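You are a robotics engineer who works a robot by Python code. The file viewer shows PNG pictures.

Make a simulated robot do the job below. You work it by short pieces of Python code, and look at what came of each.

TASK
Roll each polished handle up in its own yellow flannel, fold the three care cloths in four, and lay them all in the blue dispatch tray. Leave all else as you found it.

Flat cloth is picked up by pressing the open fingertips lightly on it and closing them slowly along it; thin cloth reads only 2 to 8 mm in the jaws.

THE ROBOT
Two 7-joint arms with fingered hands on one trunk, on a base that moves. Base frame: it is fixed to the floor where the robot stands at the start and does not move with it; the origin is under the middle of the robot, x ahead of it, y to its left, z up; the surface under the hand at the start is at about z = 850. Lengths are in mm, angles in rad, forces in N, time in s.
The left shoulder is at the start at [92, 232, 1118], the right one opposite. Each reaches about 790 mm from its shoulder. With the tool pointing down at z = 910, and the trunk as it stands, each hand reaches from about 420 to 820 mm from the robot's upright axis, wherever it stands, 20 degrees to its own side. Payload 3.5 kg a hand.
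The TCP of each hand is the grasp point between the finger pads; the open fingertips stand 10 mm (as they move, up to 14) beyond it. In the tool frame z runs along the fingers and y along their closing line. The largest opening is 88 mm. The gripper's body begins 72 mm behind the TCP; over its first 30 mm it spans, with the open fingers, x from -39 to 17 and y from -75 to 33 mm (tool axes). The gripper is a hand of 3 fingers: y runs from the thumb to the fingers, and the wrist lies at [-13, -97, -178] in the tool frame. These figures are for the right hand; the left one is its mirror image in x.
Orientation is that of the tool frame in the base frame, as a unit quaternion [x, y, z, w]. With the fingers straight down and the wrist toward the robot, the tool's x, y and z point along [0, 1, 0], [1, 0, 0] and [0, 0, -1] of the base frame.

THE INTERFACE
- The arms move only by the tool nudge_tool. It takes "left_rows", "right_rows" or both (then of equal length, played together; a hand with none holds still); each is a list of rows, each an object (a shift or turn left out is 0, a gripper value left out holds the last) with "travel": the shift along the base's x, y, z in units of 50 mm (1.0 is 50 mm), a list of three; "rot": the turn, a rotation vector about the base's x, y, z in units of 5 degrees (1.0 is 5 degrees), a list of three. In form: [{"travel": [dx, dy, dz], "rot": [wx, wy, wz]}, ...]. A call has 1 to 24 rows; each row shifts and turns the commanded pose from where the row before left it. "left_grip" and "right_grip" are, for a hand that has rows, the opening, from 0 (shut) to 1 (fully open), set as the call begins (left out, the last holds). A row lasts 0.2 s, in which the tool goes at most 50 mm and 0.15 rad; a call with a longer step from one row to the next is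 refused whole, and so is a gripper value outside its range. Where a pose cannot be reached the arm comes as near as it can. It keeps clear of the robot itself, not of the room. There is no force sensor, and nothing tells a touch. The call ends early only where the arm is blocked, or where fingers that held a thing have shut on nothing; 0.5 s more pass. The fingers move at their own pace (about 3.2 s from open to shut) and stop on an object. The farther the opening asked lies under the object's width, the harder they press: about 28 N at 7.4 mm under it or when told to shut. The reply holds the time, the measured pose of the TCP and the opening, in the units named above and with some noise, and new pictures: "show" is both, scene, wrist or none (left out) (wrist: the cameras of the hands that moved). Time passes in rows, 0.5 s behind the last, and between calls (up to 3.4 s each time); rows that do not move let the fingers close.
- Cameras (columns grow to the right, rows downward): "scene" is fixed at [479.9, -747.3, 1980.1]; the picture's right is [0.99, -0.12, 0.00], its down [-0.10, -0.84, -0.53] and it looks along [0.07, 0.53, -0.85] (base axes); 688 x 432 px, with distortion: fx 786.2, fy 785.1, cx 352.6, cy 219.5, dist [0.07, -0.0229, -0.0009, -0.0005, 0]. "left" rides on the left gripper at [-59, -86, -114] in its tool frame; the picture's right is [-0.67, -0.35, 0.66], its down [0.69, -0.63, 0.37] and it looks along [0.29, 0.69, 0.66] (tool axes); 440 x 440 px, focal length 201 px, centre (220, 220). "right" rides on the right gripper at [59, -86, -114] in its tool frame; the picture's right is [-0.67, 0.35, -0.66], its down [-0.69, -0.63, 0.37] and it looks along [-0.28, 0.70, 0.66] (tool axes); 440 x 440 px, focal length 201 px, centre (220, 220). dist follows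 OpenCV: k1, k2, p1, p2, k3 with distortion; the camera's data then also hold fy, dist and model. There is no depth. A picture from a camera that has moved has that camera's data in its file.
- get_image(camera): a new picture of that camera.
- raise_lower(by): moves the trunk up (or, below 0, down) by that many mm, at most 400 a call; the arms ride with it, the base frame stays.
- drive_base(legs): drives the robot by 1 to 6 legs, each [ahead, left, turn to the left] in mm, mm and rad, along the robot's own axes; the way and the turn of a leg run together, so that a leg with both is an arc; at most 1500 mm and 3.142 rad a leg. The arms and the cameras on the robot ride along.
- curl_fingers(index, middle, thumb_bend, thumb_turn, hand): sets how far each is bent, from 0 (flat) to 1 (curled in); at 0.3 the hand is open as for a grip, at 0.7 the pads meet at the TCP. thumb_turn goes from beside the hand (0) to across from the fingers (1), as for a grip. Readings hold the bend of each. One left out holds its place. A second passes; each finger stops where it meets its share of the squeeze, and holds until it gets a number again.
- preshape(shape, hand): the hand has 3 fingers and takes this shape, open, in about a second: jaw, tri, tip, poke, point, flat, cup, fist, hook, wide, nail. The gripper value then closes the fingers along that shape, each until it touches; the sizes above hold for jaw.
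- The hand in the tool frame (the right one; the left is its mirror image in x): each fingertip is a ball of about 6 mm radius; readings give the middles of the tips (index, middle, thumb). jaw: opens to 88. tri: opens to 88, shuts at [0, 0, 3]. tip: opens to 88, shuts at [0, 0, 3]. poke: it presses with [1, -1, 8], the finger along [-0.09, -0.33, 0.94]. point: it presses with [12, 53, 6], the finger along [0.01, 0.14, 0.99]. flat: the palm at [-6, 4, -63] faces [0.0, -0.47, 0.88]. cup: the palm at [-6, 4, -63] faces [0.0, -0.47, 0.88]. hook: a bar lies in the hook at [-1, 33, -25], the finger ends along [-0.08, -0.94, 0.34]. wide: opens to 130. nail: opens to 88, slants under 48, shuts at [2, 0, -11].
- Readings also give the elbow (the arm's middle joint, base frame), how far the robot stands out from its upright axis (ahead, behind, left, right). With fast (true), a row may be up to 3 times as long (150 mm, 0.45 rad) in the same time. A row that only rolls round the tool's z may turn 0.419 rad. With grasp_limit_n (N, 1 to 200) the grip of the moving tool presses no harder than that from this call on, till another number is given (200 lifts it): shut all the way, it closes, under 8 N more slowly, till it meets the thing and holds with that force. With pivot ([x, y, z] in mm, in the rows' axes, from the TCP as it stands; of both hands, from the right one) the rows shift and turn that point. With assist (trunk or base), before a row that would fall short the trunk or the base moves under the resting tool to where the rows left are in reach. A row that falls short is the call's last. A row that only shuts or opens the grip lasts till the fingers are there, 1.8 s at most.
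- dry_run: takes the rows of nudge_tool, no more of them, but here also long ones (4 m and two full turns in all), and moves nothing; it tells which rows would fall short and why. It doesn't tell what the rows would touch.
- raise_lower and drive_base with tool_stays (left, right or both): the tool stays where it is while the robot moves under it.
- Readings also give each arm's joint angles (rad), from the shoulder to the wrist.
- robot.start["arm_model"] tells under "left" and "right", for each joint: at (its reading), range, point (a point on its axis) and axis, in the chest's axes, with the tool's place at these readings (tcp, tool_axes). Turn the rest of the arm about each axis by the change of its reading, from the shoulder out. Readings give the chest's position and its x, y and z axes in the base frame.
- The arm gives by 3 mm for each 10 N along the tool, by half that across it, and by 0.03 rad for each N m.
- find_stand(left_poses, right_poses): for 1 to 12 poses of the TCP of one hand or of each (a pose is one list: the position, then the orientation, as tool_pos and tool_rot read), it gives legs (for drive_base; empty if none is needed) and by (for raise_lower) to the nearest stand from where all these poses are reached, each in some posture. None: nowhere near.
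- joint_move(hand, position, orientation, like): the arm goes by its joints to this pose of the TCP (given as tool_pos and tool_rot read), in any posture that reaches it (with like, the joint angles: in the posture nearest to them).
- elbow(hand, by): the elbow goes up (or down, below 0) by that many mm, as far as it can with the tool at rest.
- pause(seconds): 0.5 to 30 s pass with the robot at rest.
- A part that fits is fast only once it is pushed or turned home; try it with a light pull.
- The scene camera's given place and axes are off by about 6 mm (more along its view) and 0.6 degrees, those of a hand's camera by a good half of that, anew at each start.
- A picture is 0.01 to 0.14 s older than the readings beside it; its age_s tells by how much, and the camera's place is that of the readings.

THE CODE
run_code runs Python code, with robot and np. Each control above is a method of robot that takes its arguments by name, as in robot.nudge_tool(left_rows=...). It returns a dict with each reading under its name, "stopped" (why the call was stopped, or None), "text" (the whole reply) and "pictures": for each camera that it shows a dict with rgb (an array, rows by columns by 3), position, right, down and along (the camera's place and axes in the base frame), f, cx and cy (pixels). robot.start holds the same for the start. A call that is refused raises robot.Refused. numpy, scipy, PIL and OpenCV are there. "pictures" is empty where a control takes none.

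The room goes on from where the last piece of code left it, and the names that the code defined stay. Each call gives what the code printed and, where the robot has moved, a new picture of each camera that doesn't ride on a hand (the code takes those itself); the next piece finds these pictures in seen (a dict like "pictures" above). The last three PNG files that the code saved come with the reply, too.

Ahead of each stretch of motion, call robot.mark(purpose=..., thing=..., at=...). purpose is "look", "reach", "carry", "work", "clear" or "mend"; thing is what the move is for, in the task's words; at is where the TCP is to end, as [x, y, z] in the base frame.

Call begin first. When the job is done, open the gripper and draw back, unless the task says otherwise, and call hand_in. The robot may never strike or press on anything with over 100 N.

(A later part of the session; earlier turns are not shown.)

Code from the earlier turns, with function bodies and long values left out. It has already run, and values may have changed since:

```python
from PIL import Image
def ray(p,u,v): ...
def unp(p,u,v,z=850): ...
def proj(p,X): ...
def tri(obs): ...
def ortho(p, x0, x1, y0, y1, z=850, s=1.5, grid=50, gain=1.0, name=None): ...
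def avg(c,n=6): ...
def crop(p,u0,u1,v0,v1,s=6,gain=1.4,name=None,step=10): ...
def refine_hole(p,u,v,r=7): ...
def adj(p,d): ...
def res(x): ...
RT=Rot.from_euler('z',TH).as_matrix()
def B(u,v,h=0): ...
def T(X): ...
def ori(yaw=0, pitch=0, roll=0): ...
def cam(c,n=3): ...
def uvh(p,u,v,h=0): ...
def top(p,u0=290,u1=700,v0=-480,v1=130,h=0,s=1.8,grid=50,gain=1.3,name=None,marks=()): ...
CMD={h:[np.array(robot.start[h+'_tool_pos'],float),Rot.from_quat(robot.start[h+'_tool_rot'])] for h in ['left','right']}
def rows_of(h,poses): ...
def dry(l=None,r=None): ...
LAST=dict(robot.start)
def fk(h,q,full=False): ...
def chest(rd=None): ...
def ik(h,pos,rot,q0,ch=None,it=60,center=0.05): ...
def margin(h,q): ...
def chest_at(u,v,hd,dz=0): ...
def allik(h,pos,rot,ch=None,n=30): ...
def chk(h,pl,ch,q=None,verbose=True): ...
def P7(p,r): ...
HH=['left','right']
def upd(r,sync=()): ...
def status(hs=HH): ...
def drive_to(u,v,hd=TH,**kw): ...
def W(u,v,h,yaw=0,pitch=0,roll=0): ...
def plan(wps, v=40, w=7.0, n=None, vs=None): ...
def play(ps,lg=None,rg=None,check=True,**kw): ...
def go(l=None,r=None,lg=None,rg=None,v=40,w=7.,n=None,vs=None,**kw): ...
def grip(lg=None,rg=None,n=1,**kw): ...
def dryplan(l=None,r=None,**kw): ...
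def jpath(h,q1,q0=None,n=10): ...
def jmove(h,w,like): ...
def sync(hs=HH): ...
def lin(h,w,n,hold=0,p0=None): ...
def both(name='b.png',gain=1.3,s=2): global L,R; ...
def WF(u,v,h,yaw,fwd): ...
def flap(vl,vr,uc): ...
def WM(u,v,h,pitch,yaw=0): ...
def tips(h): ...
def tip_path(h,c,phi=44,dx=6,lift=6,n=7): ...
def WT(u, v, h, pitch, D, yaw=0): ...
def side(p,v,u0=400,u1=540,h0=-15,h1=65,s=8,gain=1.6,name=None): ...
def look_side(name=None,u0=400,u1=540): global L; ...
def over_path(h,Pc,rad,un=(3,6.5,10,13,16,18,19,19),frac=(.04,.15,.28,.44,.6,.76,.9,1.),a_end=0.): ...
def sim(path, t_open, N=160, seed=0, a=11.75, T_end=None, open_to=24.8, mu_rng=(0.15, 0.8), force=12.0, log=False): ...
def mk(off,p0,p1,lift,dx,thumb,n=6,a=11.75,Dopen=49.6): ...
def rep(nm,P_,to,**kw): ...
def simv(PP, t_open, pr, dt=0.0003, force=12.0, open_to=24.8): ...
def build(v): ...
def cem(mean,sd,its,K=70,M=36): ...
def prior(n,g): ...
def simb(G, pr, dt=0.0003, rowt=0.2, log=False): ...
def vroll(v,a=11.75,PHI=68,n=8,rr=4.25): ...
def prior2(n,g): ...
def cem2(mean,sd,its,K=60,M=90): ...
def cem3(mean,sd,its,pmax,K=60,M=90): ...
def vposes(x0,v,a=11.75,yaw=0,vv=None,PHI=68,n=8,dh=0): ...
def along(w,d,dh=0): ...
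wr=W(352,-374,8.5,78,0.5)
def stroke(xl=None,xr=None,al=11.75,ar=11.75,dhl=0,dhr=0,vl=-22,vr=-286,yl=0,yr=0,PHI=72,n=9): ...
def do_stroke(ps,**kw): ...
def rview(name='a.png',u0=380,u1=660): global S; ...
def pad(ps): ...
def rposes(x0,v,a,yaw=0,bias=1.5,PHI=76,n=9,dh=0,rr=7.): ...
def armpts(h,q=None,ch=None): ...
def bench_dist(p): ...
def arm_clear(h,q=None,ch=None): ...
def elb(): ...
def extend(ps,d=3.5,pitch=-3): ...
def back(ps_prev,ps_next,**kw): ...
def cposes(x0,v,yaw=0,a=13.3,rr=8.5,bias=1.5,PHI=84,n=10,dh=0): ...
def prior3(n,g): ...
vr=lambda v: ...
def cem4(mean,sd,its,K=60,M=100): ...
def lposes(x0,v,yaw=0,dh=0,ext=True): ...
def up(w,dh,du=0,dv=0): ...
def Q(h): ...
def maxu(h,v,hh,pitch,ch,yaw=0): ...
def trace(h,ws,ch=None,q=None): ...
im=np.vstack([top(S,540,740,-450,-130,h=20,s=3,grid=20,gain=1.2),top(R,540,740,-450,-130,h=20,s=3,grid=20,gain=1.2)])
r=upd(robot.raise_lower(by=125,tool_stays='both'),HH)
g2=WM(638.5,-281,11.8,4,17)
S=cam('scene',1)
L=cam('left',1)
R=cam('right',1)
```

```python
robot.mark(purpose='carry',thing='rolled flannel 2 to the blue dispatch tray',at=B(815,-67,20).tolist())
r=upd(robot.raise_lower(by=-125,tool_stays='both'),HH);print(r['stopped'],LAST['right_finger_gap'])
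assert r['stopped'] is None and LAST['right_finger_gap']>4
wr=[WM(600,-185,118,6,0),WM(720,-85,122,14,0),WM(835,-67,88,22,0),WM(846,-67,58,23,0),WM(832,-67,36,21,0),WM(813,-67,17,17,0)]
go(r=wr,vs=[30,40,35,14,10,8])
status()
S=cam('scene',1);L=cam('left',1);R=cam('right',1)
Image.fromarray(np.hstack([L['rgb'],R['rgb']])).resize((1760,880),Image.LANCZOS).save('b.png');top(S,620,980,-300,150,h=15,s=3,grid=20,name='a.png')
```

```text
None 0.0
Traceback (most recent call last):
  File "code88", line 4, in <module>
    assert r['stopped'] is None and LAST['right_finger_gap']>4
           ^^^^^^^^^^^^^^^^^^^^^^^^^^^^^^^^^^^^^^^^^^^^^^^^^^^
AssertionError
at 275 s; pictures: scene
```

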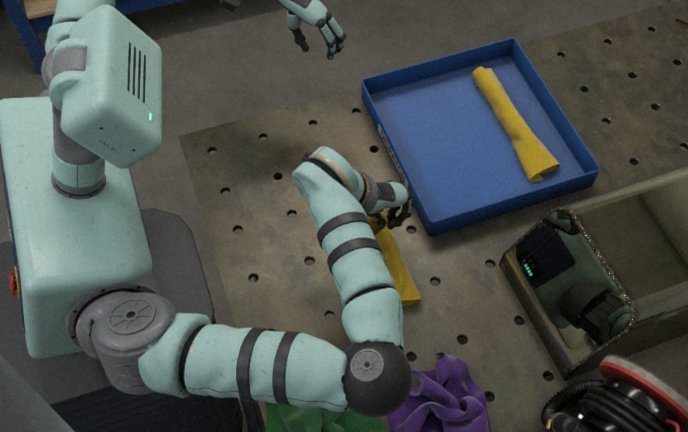

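```python
status()
S=cam('scene');both('b.png');top(S,450,700,-450,-30,h=15,s=3,grid=20,name='a.png')
crop(robot.start['pictures']['scene'],420,525,240,360,s=9,gain=1.2,name='c.png')
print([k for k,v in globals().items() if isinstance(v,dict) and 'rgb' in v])
```

```text
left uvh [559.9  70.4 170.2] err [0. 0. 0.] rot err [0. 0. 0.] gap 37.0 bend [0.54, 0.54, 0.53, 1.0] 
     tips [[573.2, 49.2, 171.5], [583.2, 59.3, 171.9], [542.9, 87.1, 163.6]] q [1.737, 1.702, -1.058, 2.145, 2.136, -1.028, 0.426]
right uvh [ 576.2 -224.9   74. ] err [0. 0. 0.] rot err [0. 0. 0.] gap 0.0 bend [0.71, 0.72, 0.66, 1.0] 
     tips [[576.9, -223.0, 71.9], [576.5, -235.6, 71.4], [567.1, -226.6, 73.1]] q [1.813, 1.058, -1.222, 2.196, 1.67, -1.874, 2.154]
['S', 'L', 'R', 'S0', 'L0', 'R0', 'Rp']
at 275 s; pictures: b.png, a.png, c.png
```

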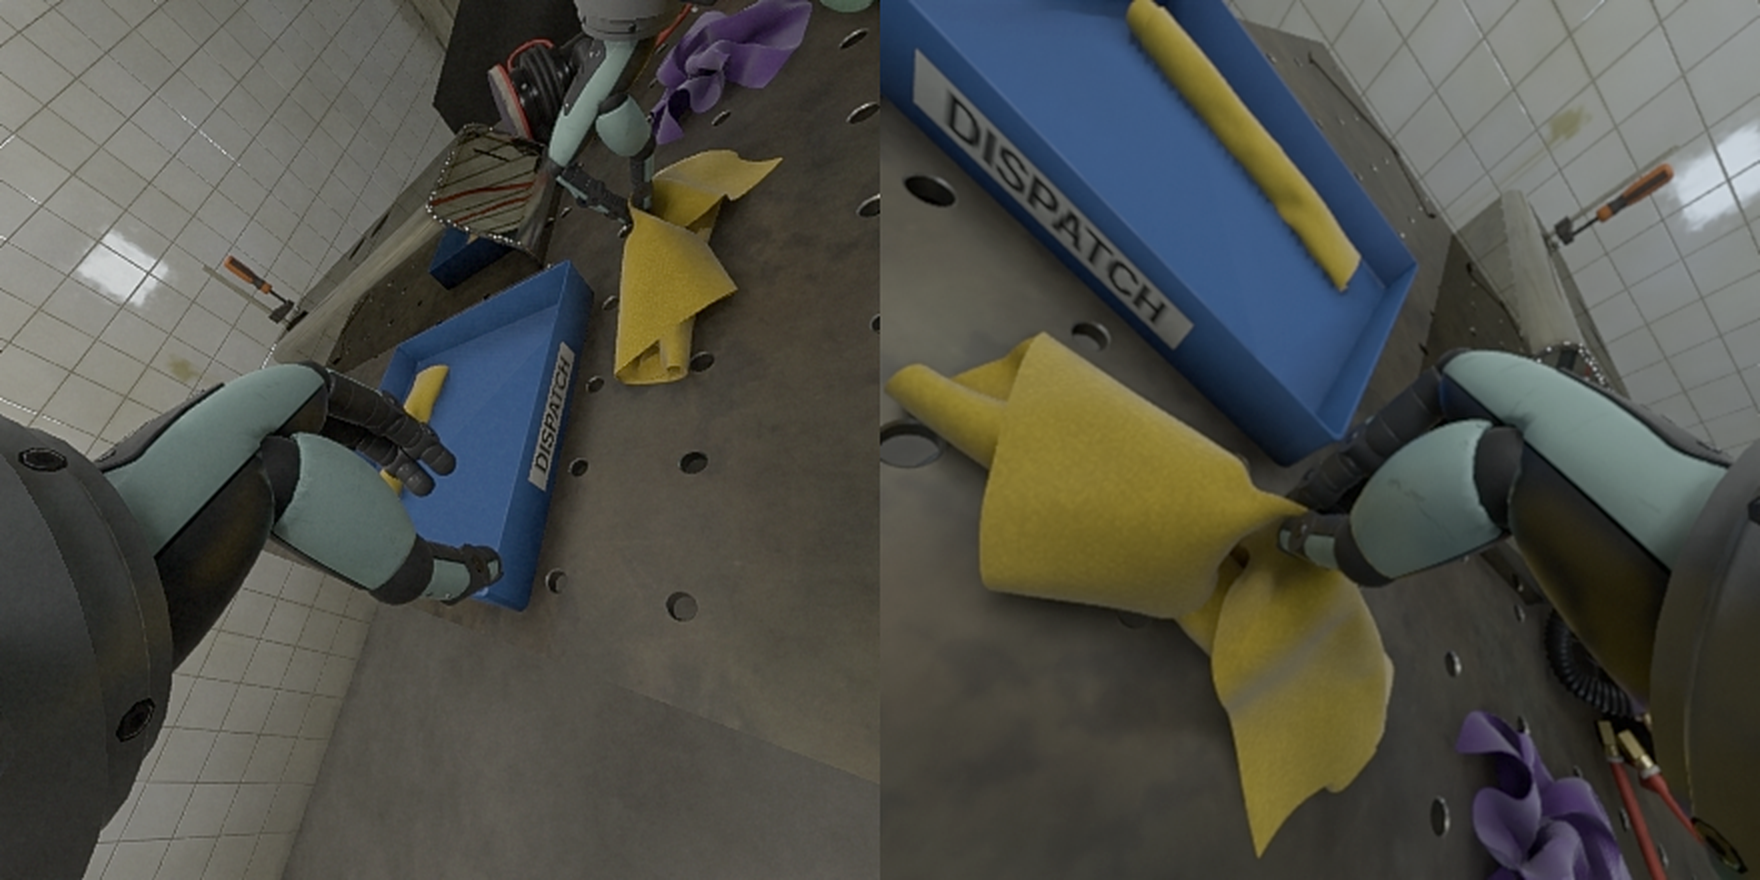

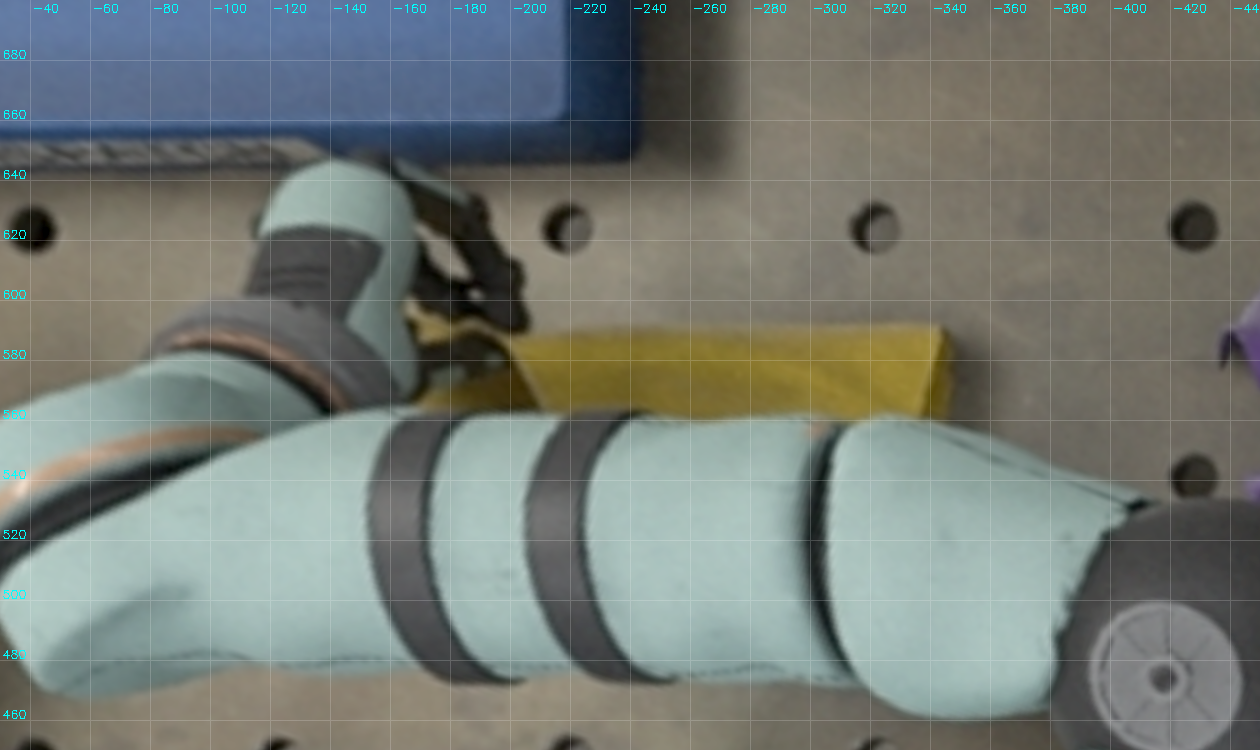

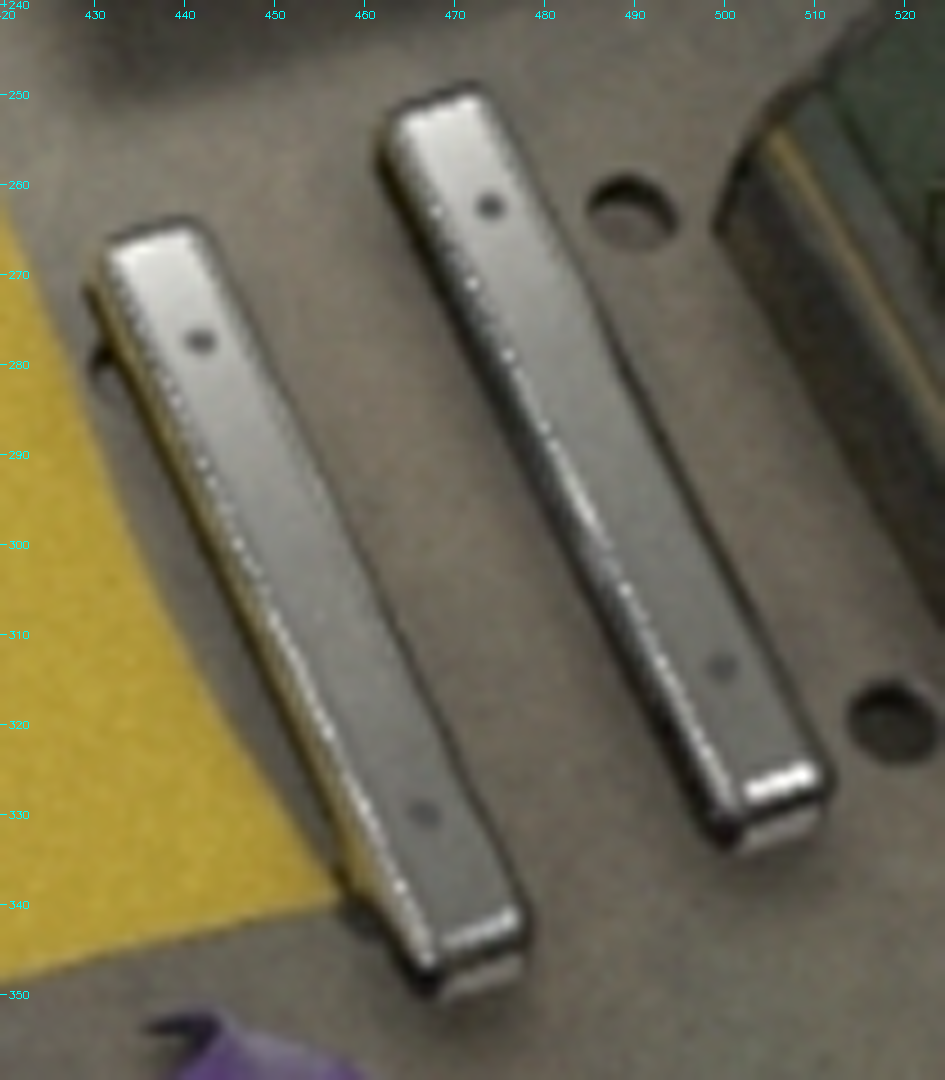

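```python
S=cam('scene',5);L=cam('left',5);R=cam('right',5)
crop(L,295,400,65,200,s=8,gain=1.5,name='a.png');crop(R,0,270,155,440,s=4,gain=1.4,name='b.png',step=20)
im=np.vstack([top(L,440,660,-420,-40,h=10,s=2.6,grid=20,gain=1.4),top(R,440,660,-420,-40,h=10,s=2.6,grid=20,gain=1.3)]);Image.fromarray(im).save('c.png')
```

```text
at 275 s; pictures: a.png, b.png, c.png
```

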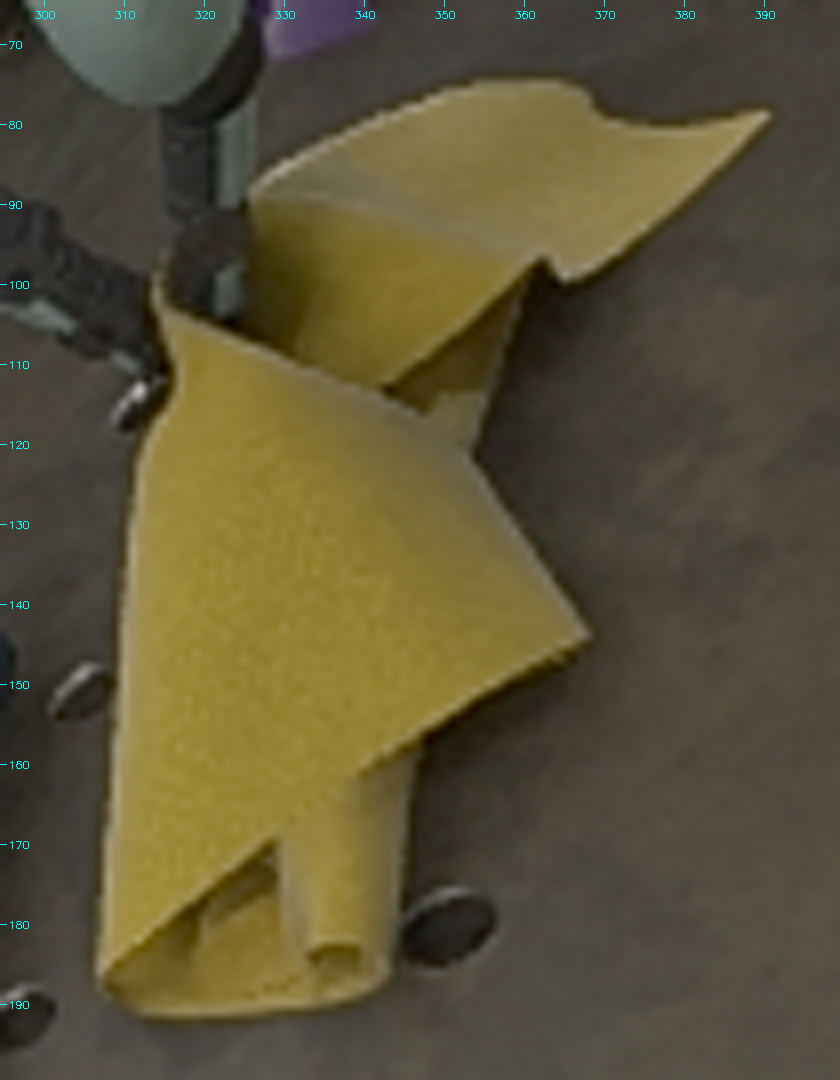

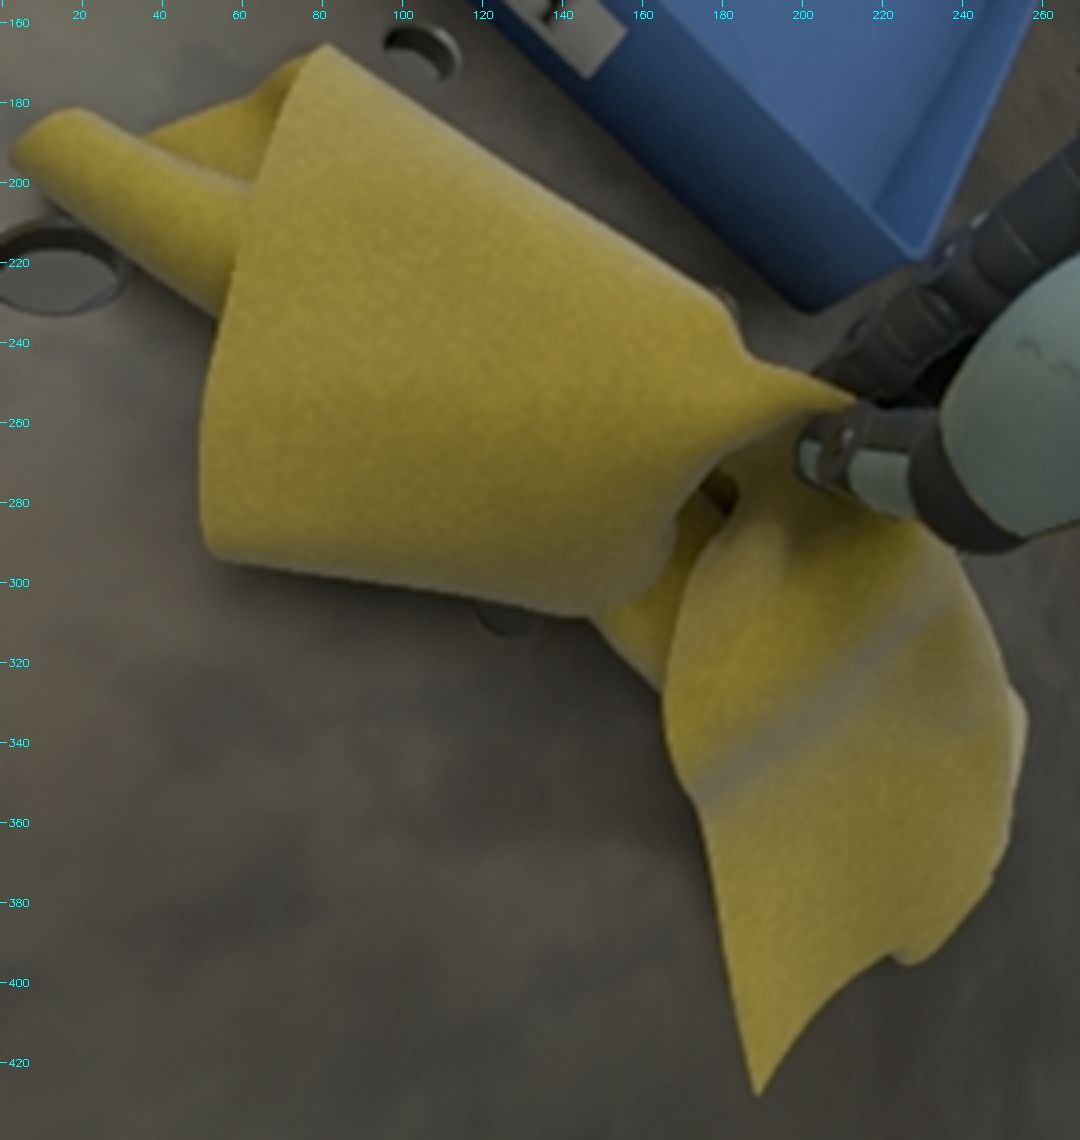

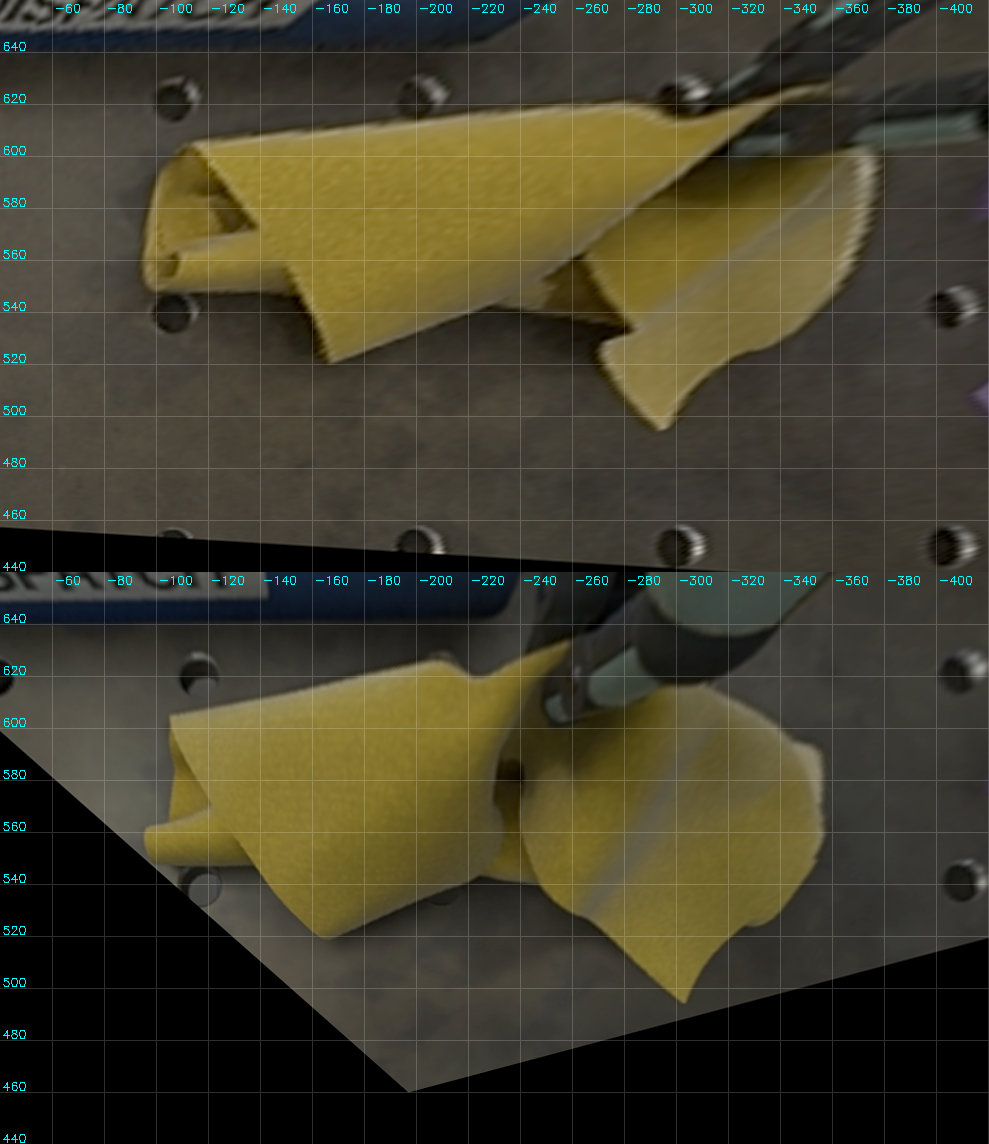

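```python
robot.mark(purpose='mend',thing='flannel 2: draw the slack flap back over the handle',at=B(490,-228,22).tolist())
r=upd(robot.raise_lower(by=125,tool_stays='both'),HH);print(r['stopped'],T(chest()[0]))
assert r['stopped'] is None
go(r=[W(535,-227,58,0,0),W(492,-228,24,0,0)],vs=[14,12])
status();elb()
S=cam('scene');L=cam('left');R=cam('right')
im=np.vstack([top(L,420,640,-420,-40,h=10,s=2.6,grid=20,gain=1.4),top(R,420,640,-420,-40,h=10,s=2.6,grid=20,gain=1.3)]);Image.fromarray(im).save('c.png');top(S,420,640,-420,-40,h=10,s=2.6,grid=20,name='a.png')
crop(L,295,440,40,200,s=6,gain=1.5,name='b.png')
```

```text
None [  69.87 -131.65  322.9 ]
left uvh [560.6  70.1 168.9] err [-0.2  0.1  0.9] rot err [0.1 0.  0.1] gap 37.0 bend [0.54, 0.54, 0.53, 1.0] 
     tips [[573.8, 49.0, 170.2], [583.8, 59.0, 170.6], [543.6, 86.9, 162.3]] q [1.377, 1.473, -1.288, 2.042, 1.719, -0.67, 0.323]
right uvh [ 492.1 -228.1   24.2] err [ 0.1 -0.1  0.2] rot err [ 0.1  0.1 -0.1] gap 0.0 bend [0.71, 0.71, 0.68, 1.0] 
     tips [[492.2, -223.7, 21.2], [491.9, -238.5, 19.8], [484.6, -229.8, 22.4]] q [1.271, 0.864, -1.463, 2.19, 1.094, -1.744, 2.271]
elbows [array([273., 365., 376.]), array([ 381., -521.,  270.])] [334, 204]
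at 280 s; pictures: scene, c.png, a.png, b.png
```

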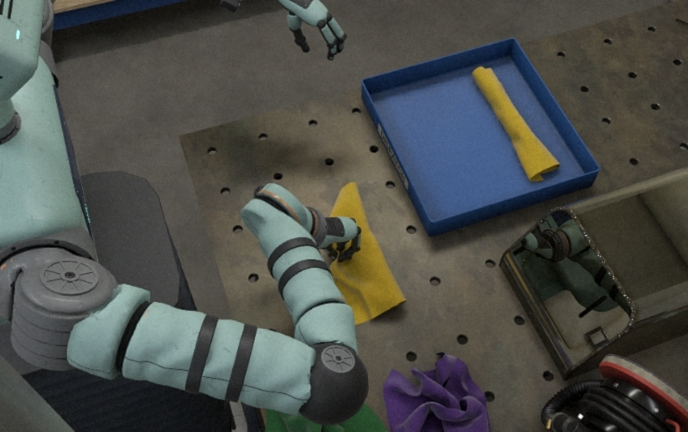

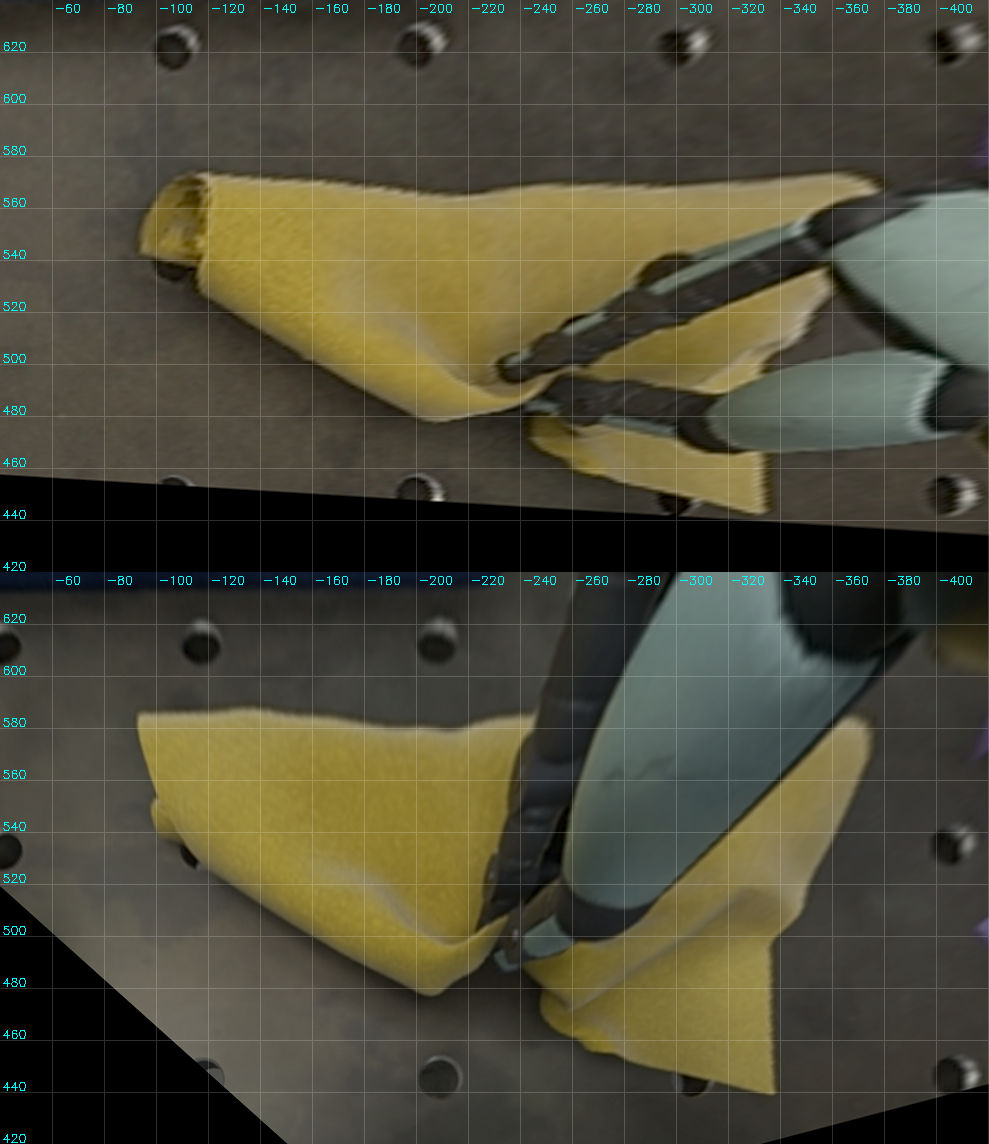

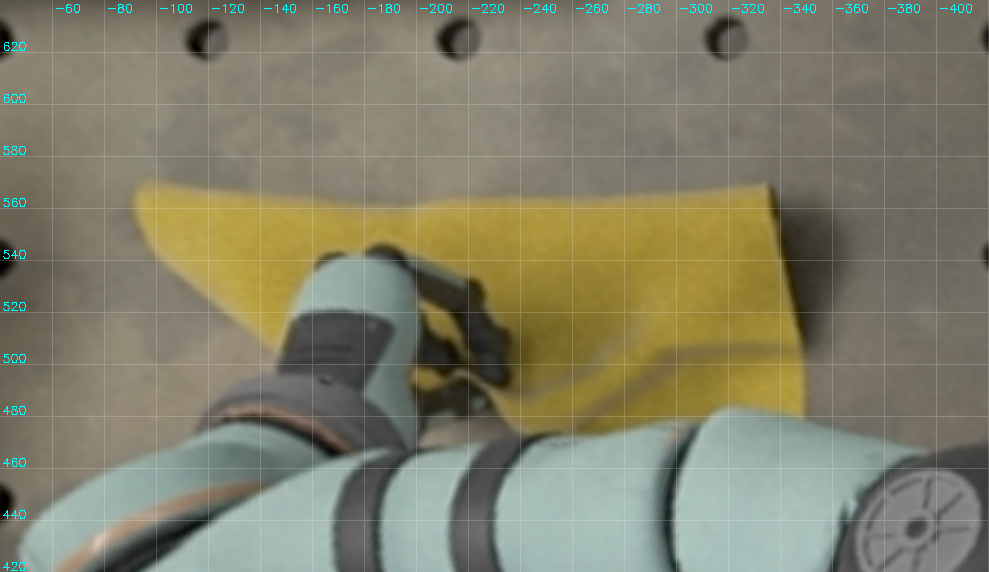

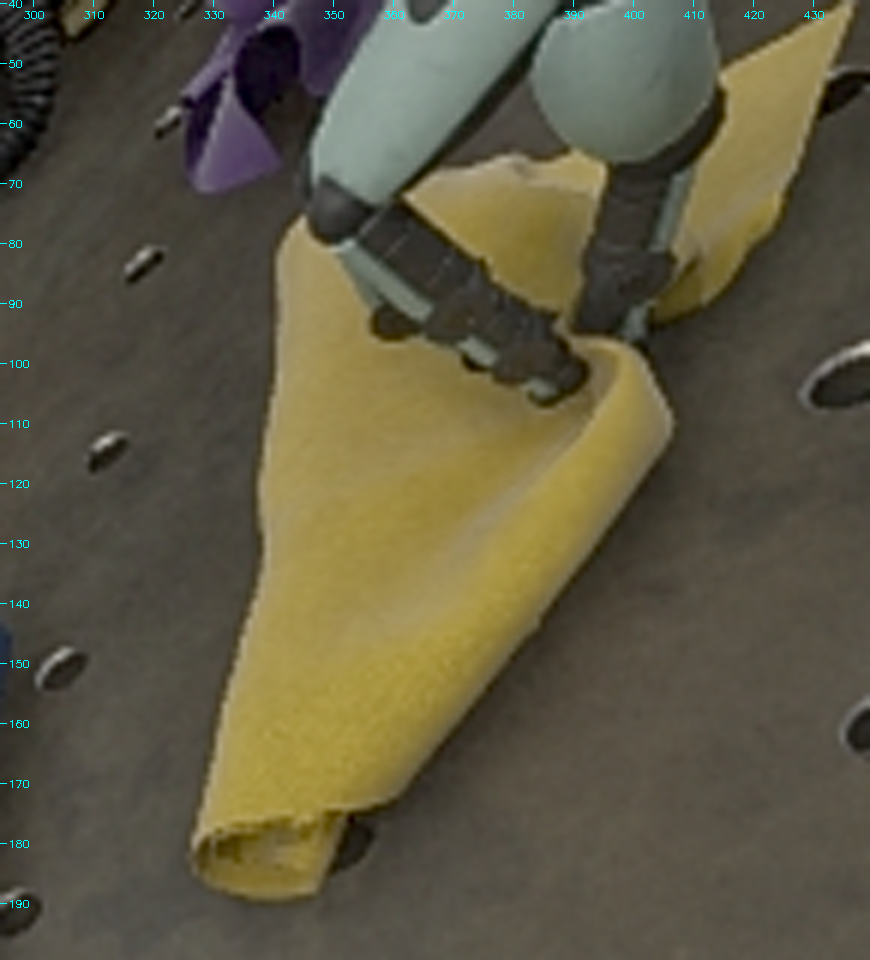

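```python
g3=WM(546,-223,8.5,2,0)
robot.mark(purpose='mend',thing='flannel 2: grip the handle in its turns',at=g3[0].tolist())
w0=tuple(CMD['right'])
play({'right':[up(w0,0),up(w0,0),up(w0,2)]},rg=48)
go(r=[W(500,-227,52,0,0),up(g3,42)],v=14)
status()
S=cam('scene');L=cam('left');R=cam('right')
im=np.vstack([top(L,420,640,-420,-40,h=20,s=2.6,grid=20,gain=1.4),top(R,420,640,-420,-40,h=20,s=2.6,grid=20,gain=1.3)]);Image.fromarray(im).save('c.png');top(S,420,640,-420,-40,h=20,s=2.6,grid=20,name='a.png')
crop(L,295,440,40,200,s=6,gain=1.5,name='b.png')
```

```text
left uvh [560.6  70.2 168.9] err [-0.2  0.2  0.9] rot err [0.1 0.  0.1] gap 37.0 bend [0.54, 0.54, 0.53, 1.0] 
     tips [[573.8, 49.1, 170.2], [583.8, 59.1, 170.6], [543.6, 87.0, 162.3]] q [1.372, 1.47, -1.29, 2.04, 1.714, -0.665, 0.321]
right uvh [ 546.5 -223.4   53.5] err [ 0.6 -0.4  0. ] rot err [ 0.2 -0.1 -0.2] gap 49.0 bend [0.48, 0.48, 0.48, 1.0] 
     tips [[576.0, -218.6, 50.7], [576.1, -232.4, 51.2], [515.7, -223.4, 48.9]] q [1.335, 0.857, -1.407, 2.047, 1.126, -1.642, 2.121]
at 284 s; pictures: scene, c.png, a.png, b.png
```

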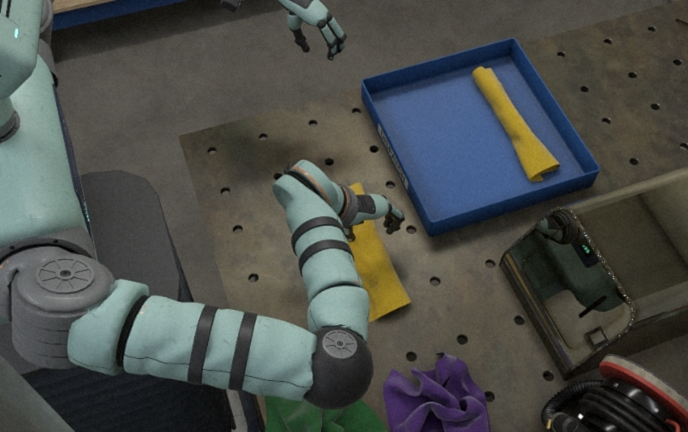

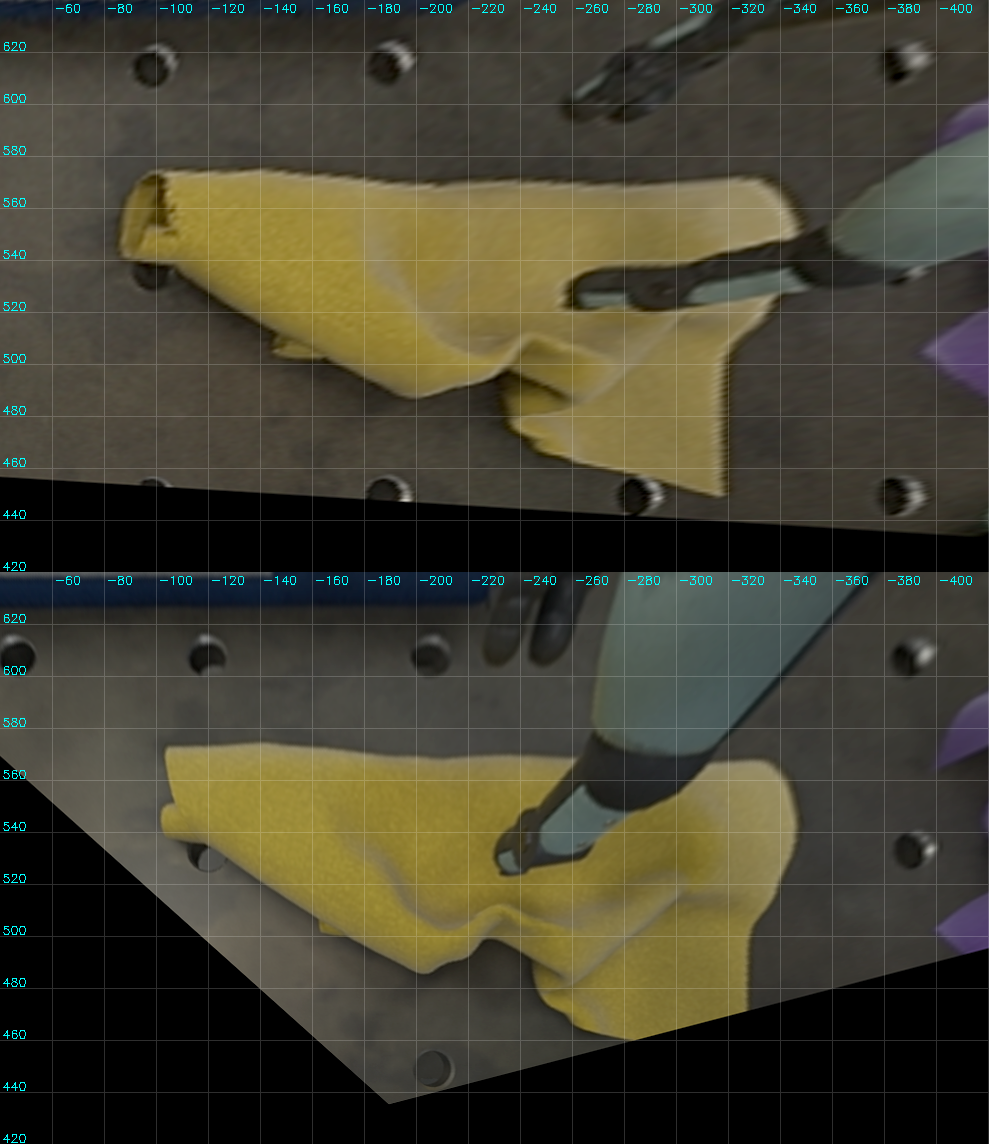

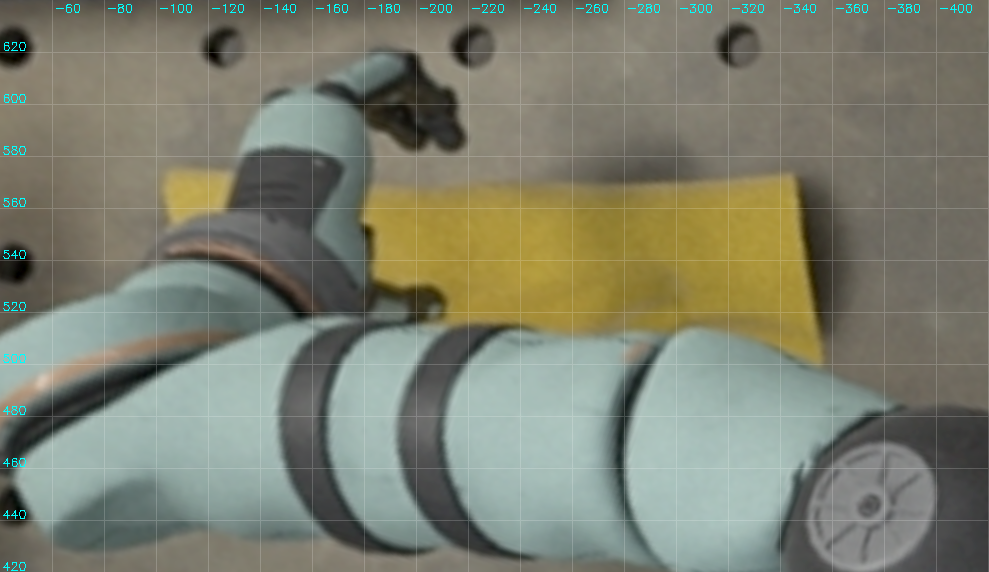

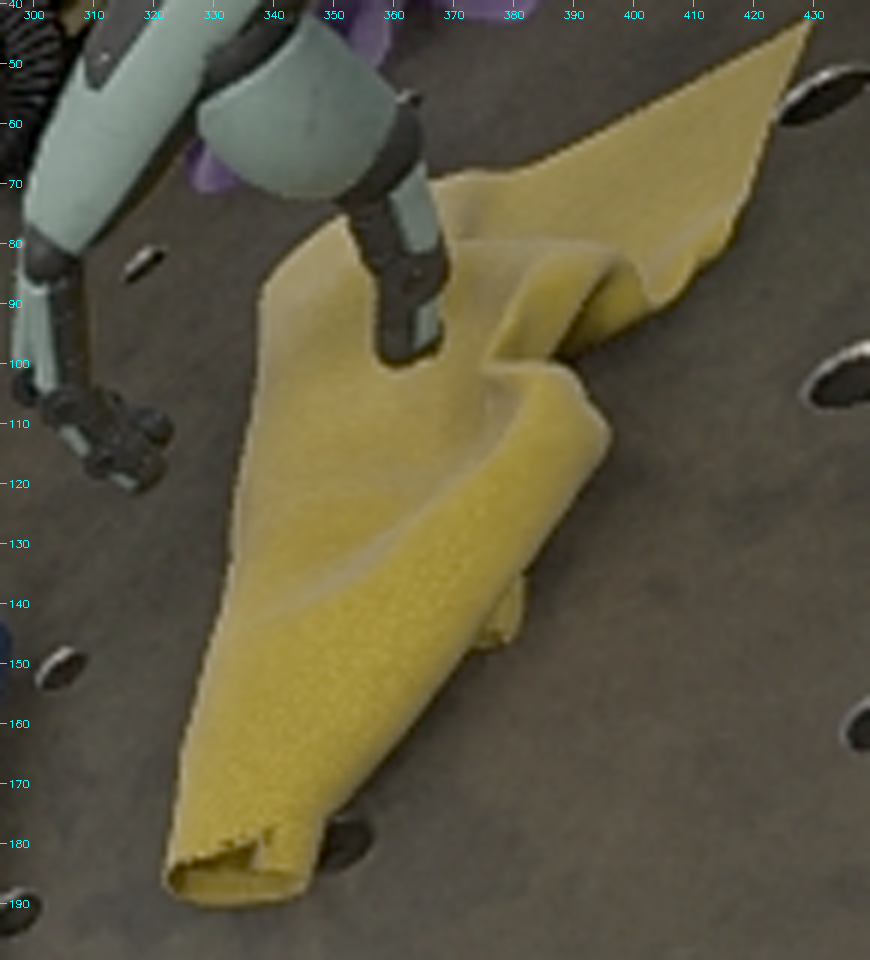

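```python
g3=WM(548,-222,7.8,2,0)
print(trace('right',[WM(548,-222,8,2,0),WM(585,-222,115,2,0),WM(470,-222,9,2,0)]+lposes(470,-222)[:4])[0])
go(r=[g3],v=12,rg=41)
grip(rg=0,n=5,grasp_limit_n=200)
status();g=LAST['right_finger_gap']
```

```text
[ 0.    0.    0.2  95.09]
left uvh [560.4  70.2 169. ] err [-0.4  0.2  1. ] rot err [0.1 0.  0.1] gap 37.0 bend [0.54, 0.54, 0.53, 1.0] 
     tips [[573.6, 49.0, 170.3], [583.6, 59.1, 170.7], [543.4, 86.9, 162.4]] q [1.372, 1.47, -1.29, 2.039, 1.714, -0.665, 0.321]
right uvh [ 548.2 -222.3   12.9] err [ 0.3 -0.3  2.1] rot err [ 0.3 -0.1 -0.2] gap 3.8 bend [0.66, 0.66, 0.57, 1.0] 
     tips [[556.5, -217.3, 9.3], [557.1, -232.1, 6.6], [525.6, -221.8, 9.2]] q [1.257, 0.808, -1.435, 1.976, 1.002, -1.583, 2.105]
at 289 s; pictures: scene
```

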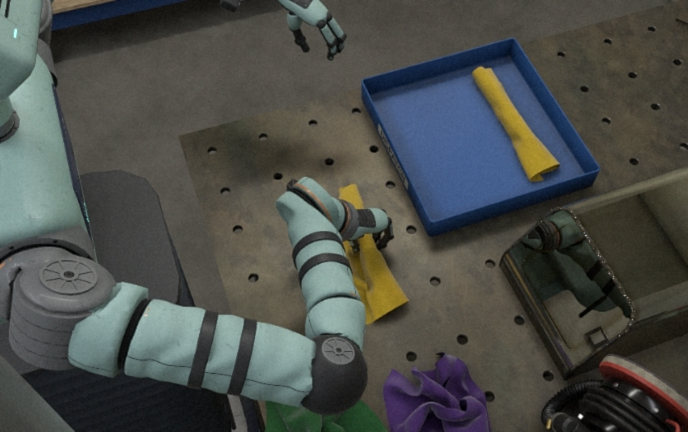

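```python
robot.mark(purpose='mend',thing='flannel 2: lay the flap out flat in front of the core',at=B(480,-222,12).tolist())
r1=go(r=[WM(550,-222,22,2,0),WM(590,-222,80,3,0),WM(596,-222,122,3,0)],vs=[9,24,24],show='both')
t1=tips('right');print(np.round(t1,1))
if np.linalg.norm(t1[0]-t1[1])>26:
    go(r=[WM(570,-222,92,3,0),WM(520,-222,42,2,0),WM(482,-222,9.5,2,0)],vs=[20,22,14])
status()
P=r1['pictures'];Image.fromarray(P['right']['rgb']).resize((880,880),Image.LANCZOS).save('c.png')
S=cam('scene');both('b.png');top(S,420,660,-420,-40,h=10,s=2.6,grid=20,name='a.png')
```

```text
[[ 604.8 -224.6  120.5]
 [ 573.6 -221.7  121.2]]
left uvh [560.5  70.2 169. ] err [-0.3  0.2  1. ] rot err [0.1 0.  0.1] gap 37.0 bend [0.54, 0.54, 0.53, 1.0] 
     tips [[573.7, 49.0, 170.3], [583.7, 59.1, 170.7], [543.5, 86.9, 162.4]] q [1.372, 1.47, -1.292, 2.039, 1.714, -0.665, 0.321]
right uvh [ 482.3 -222.7   13.7] err [ 0.5 -0.7  1.2] rot err [ 0.2 -0.2 -0. ] gap 3.4 bend [0.66, 0.66, 0.57, 1.0] 
     tips [[490.7, -217.7, 10.1], [491.3, -232.5, 7.4], [459.8, -222.3, 9.9]] q [1.237, 0.829, -1.499, 2.204, 1.016, -1.789, 2.342]
at 294 s; pictures: scene, c.png, b.png, a.png
```

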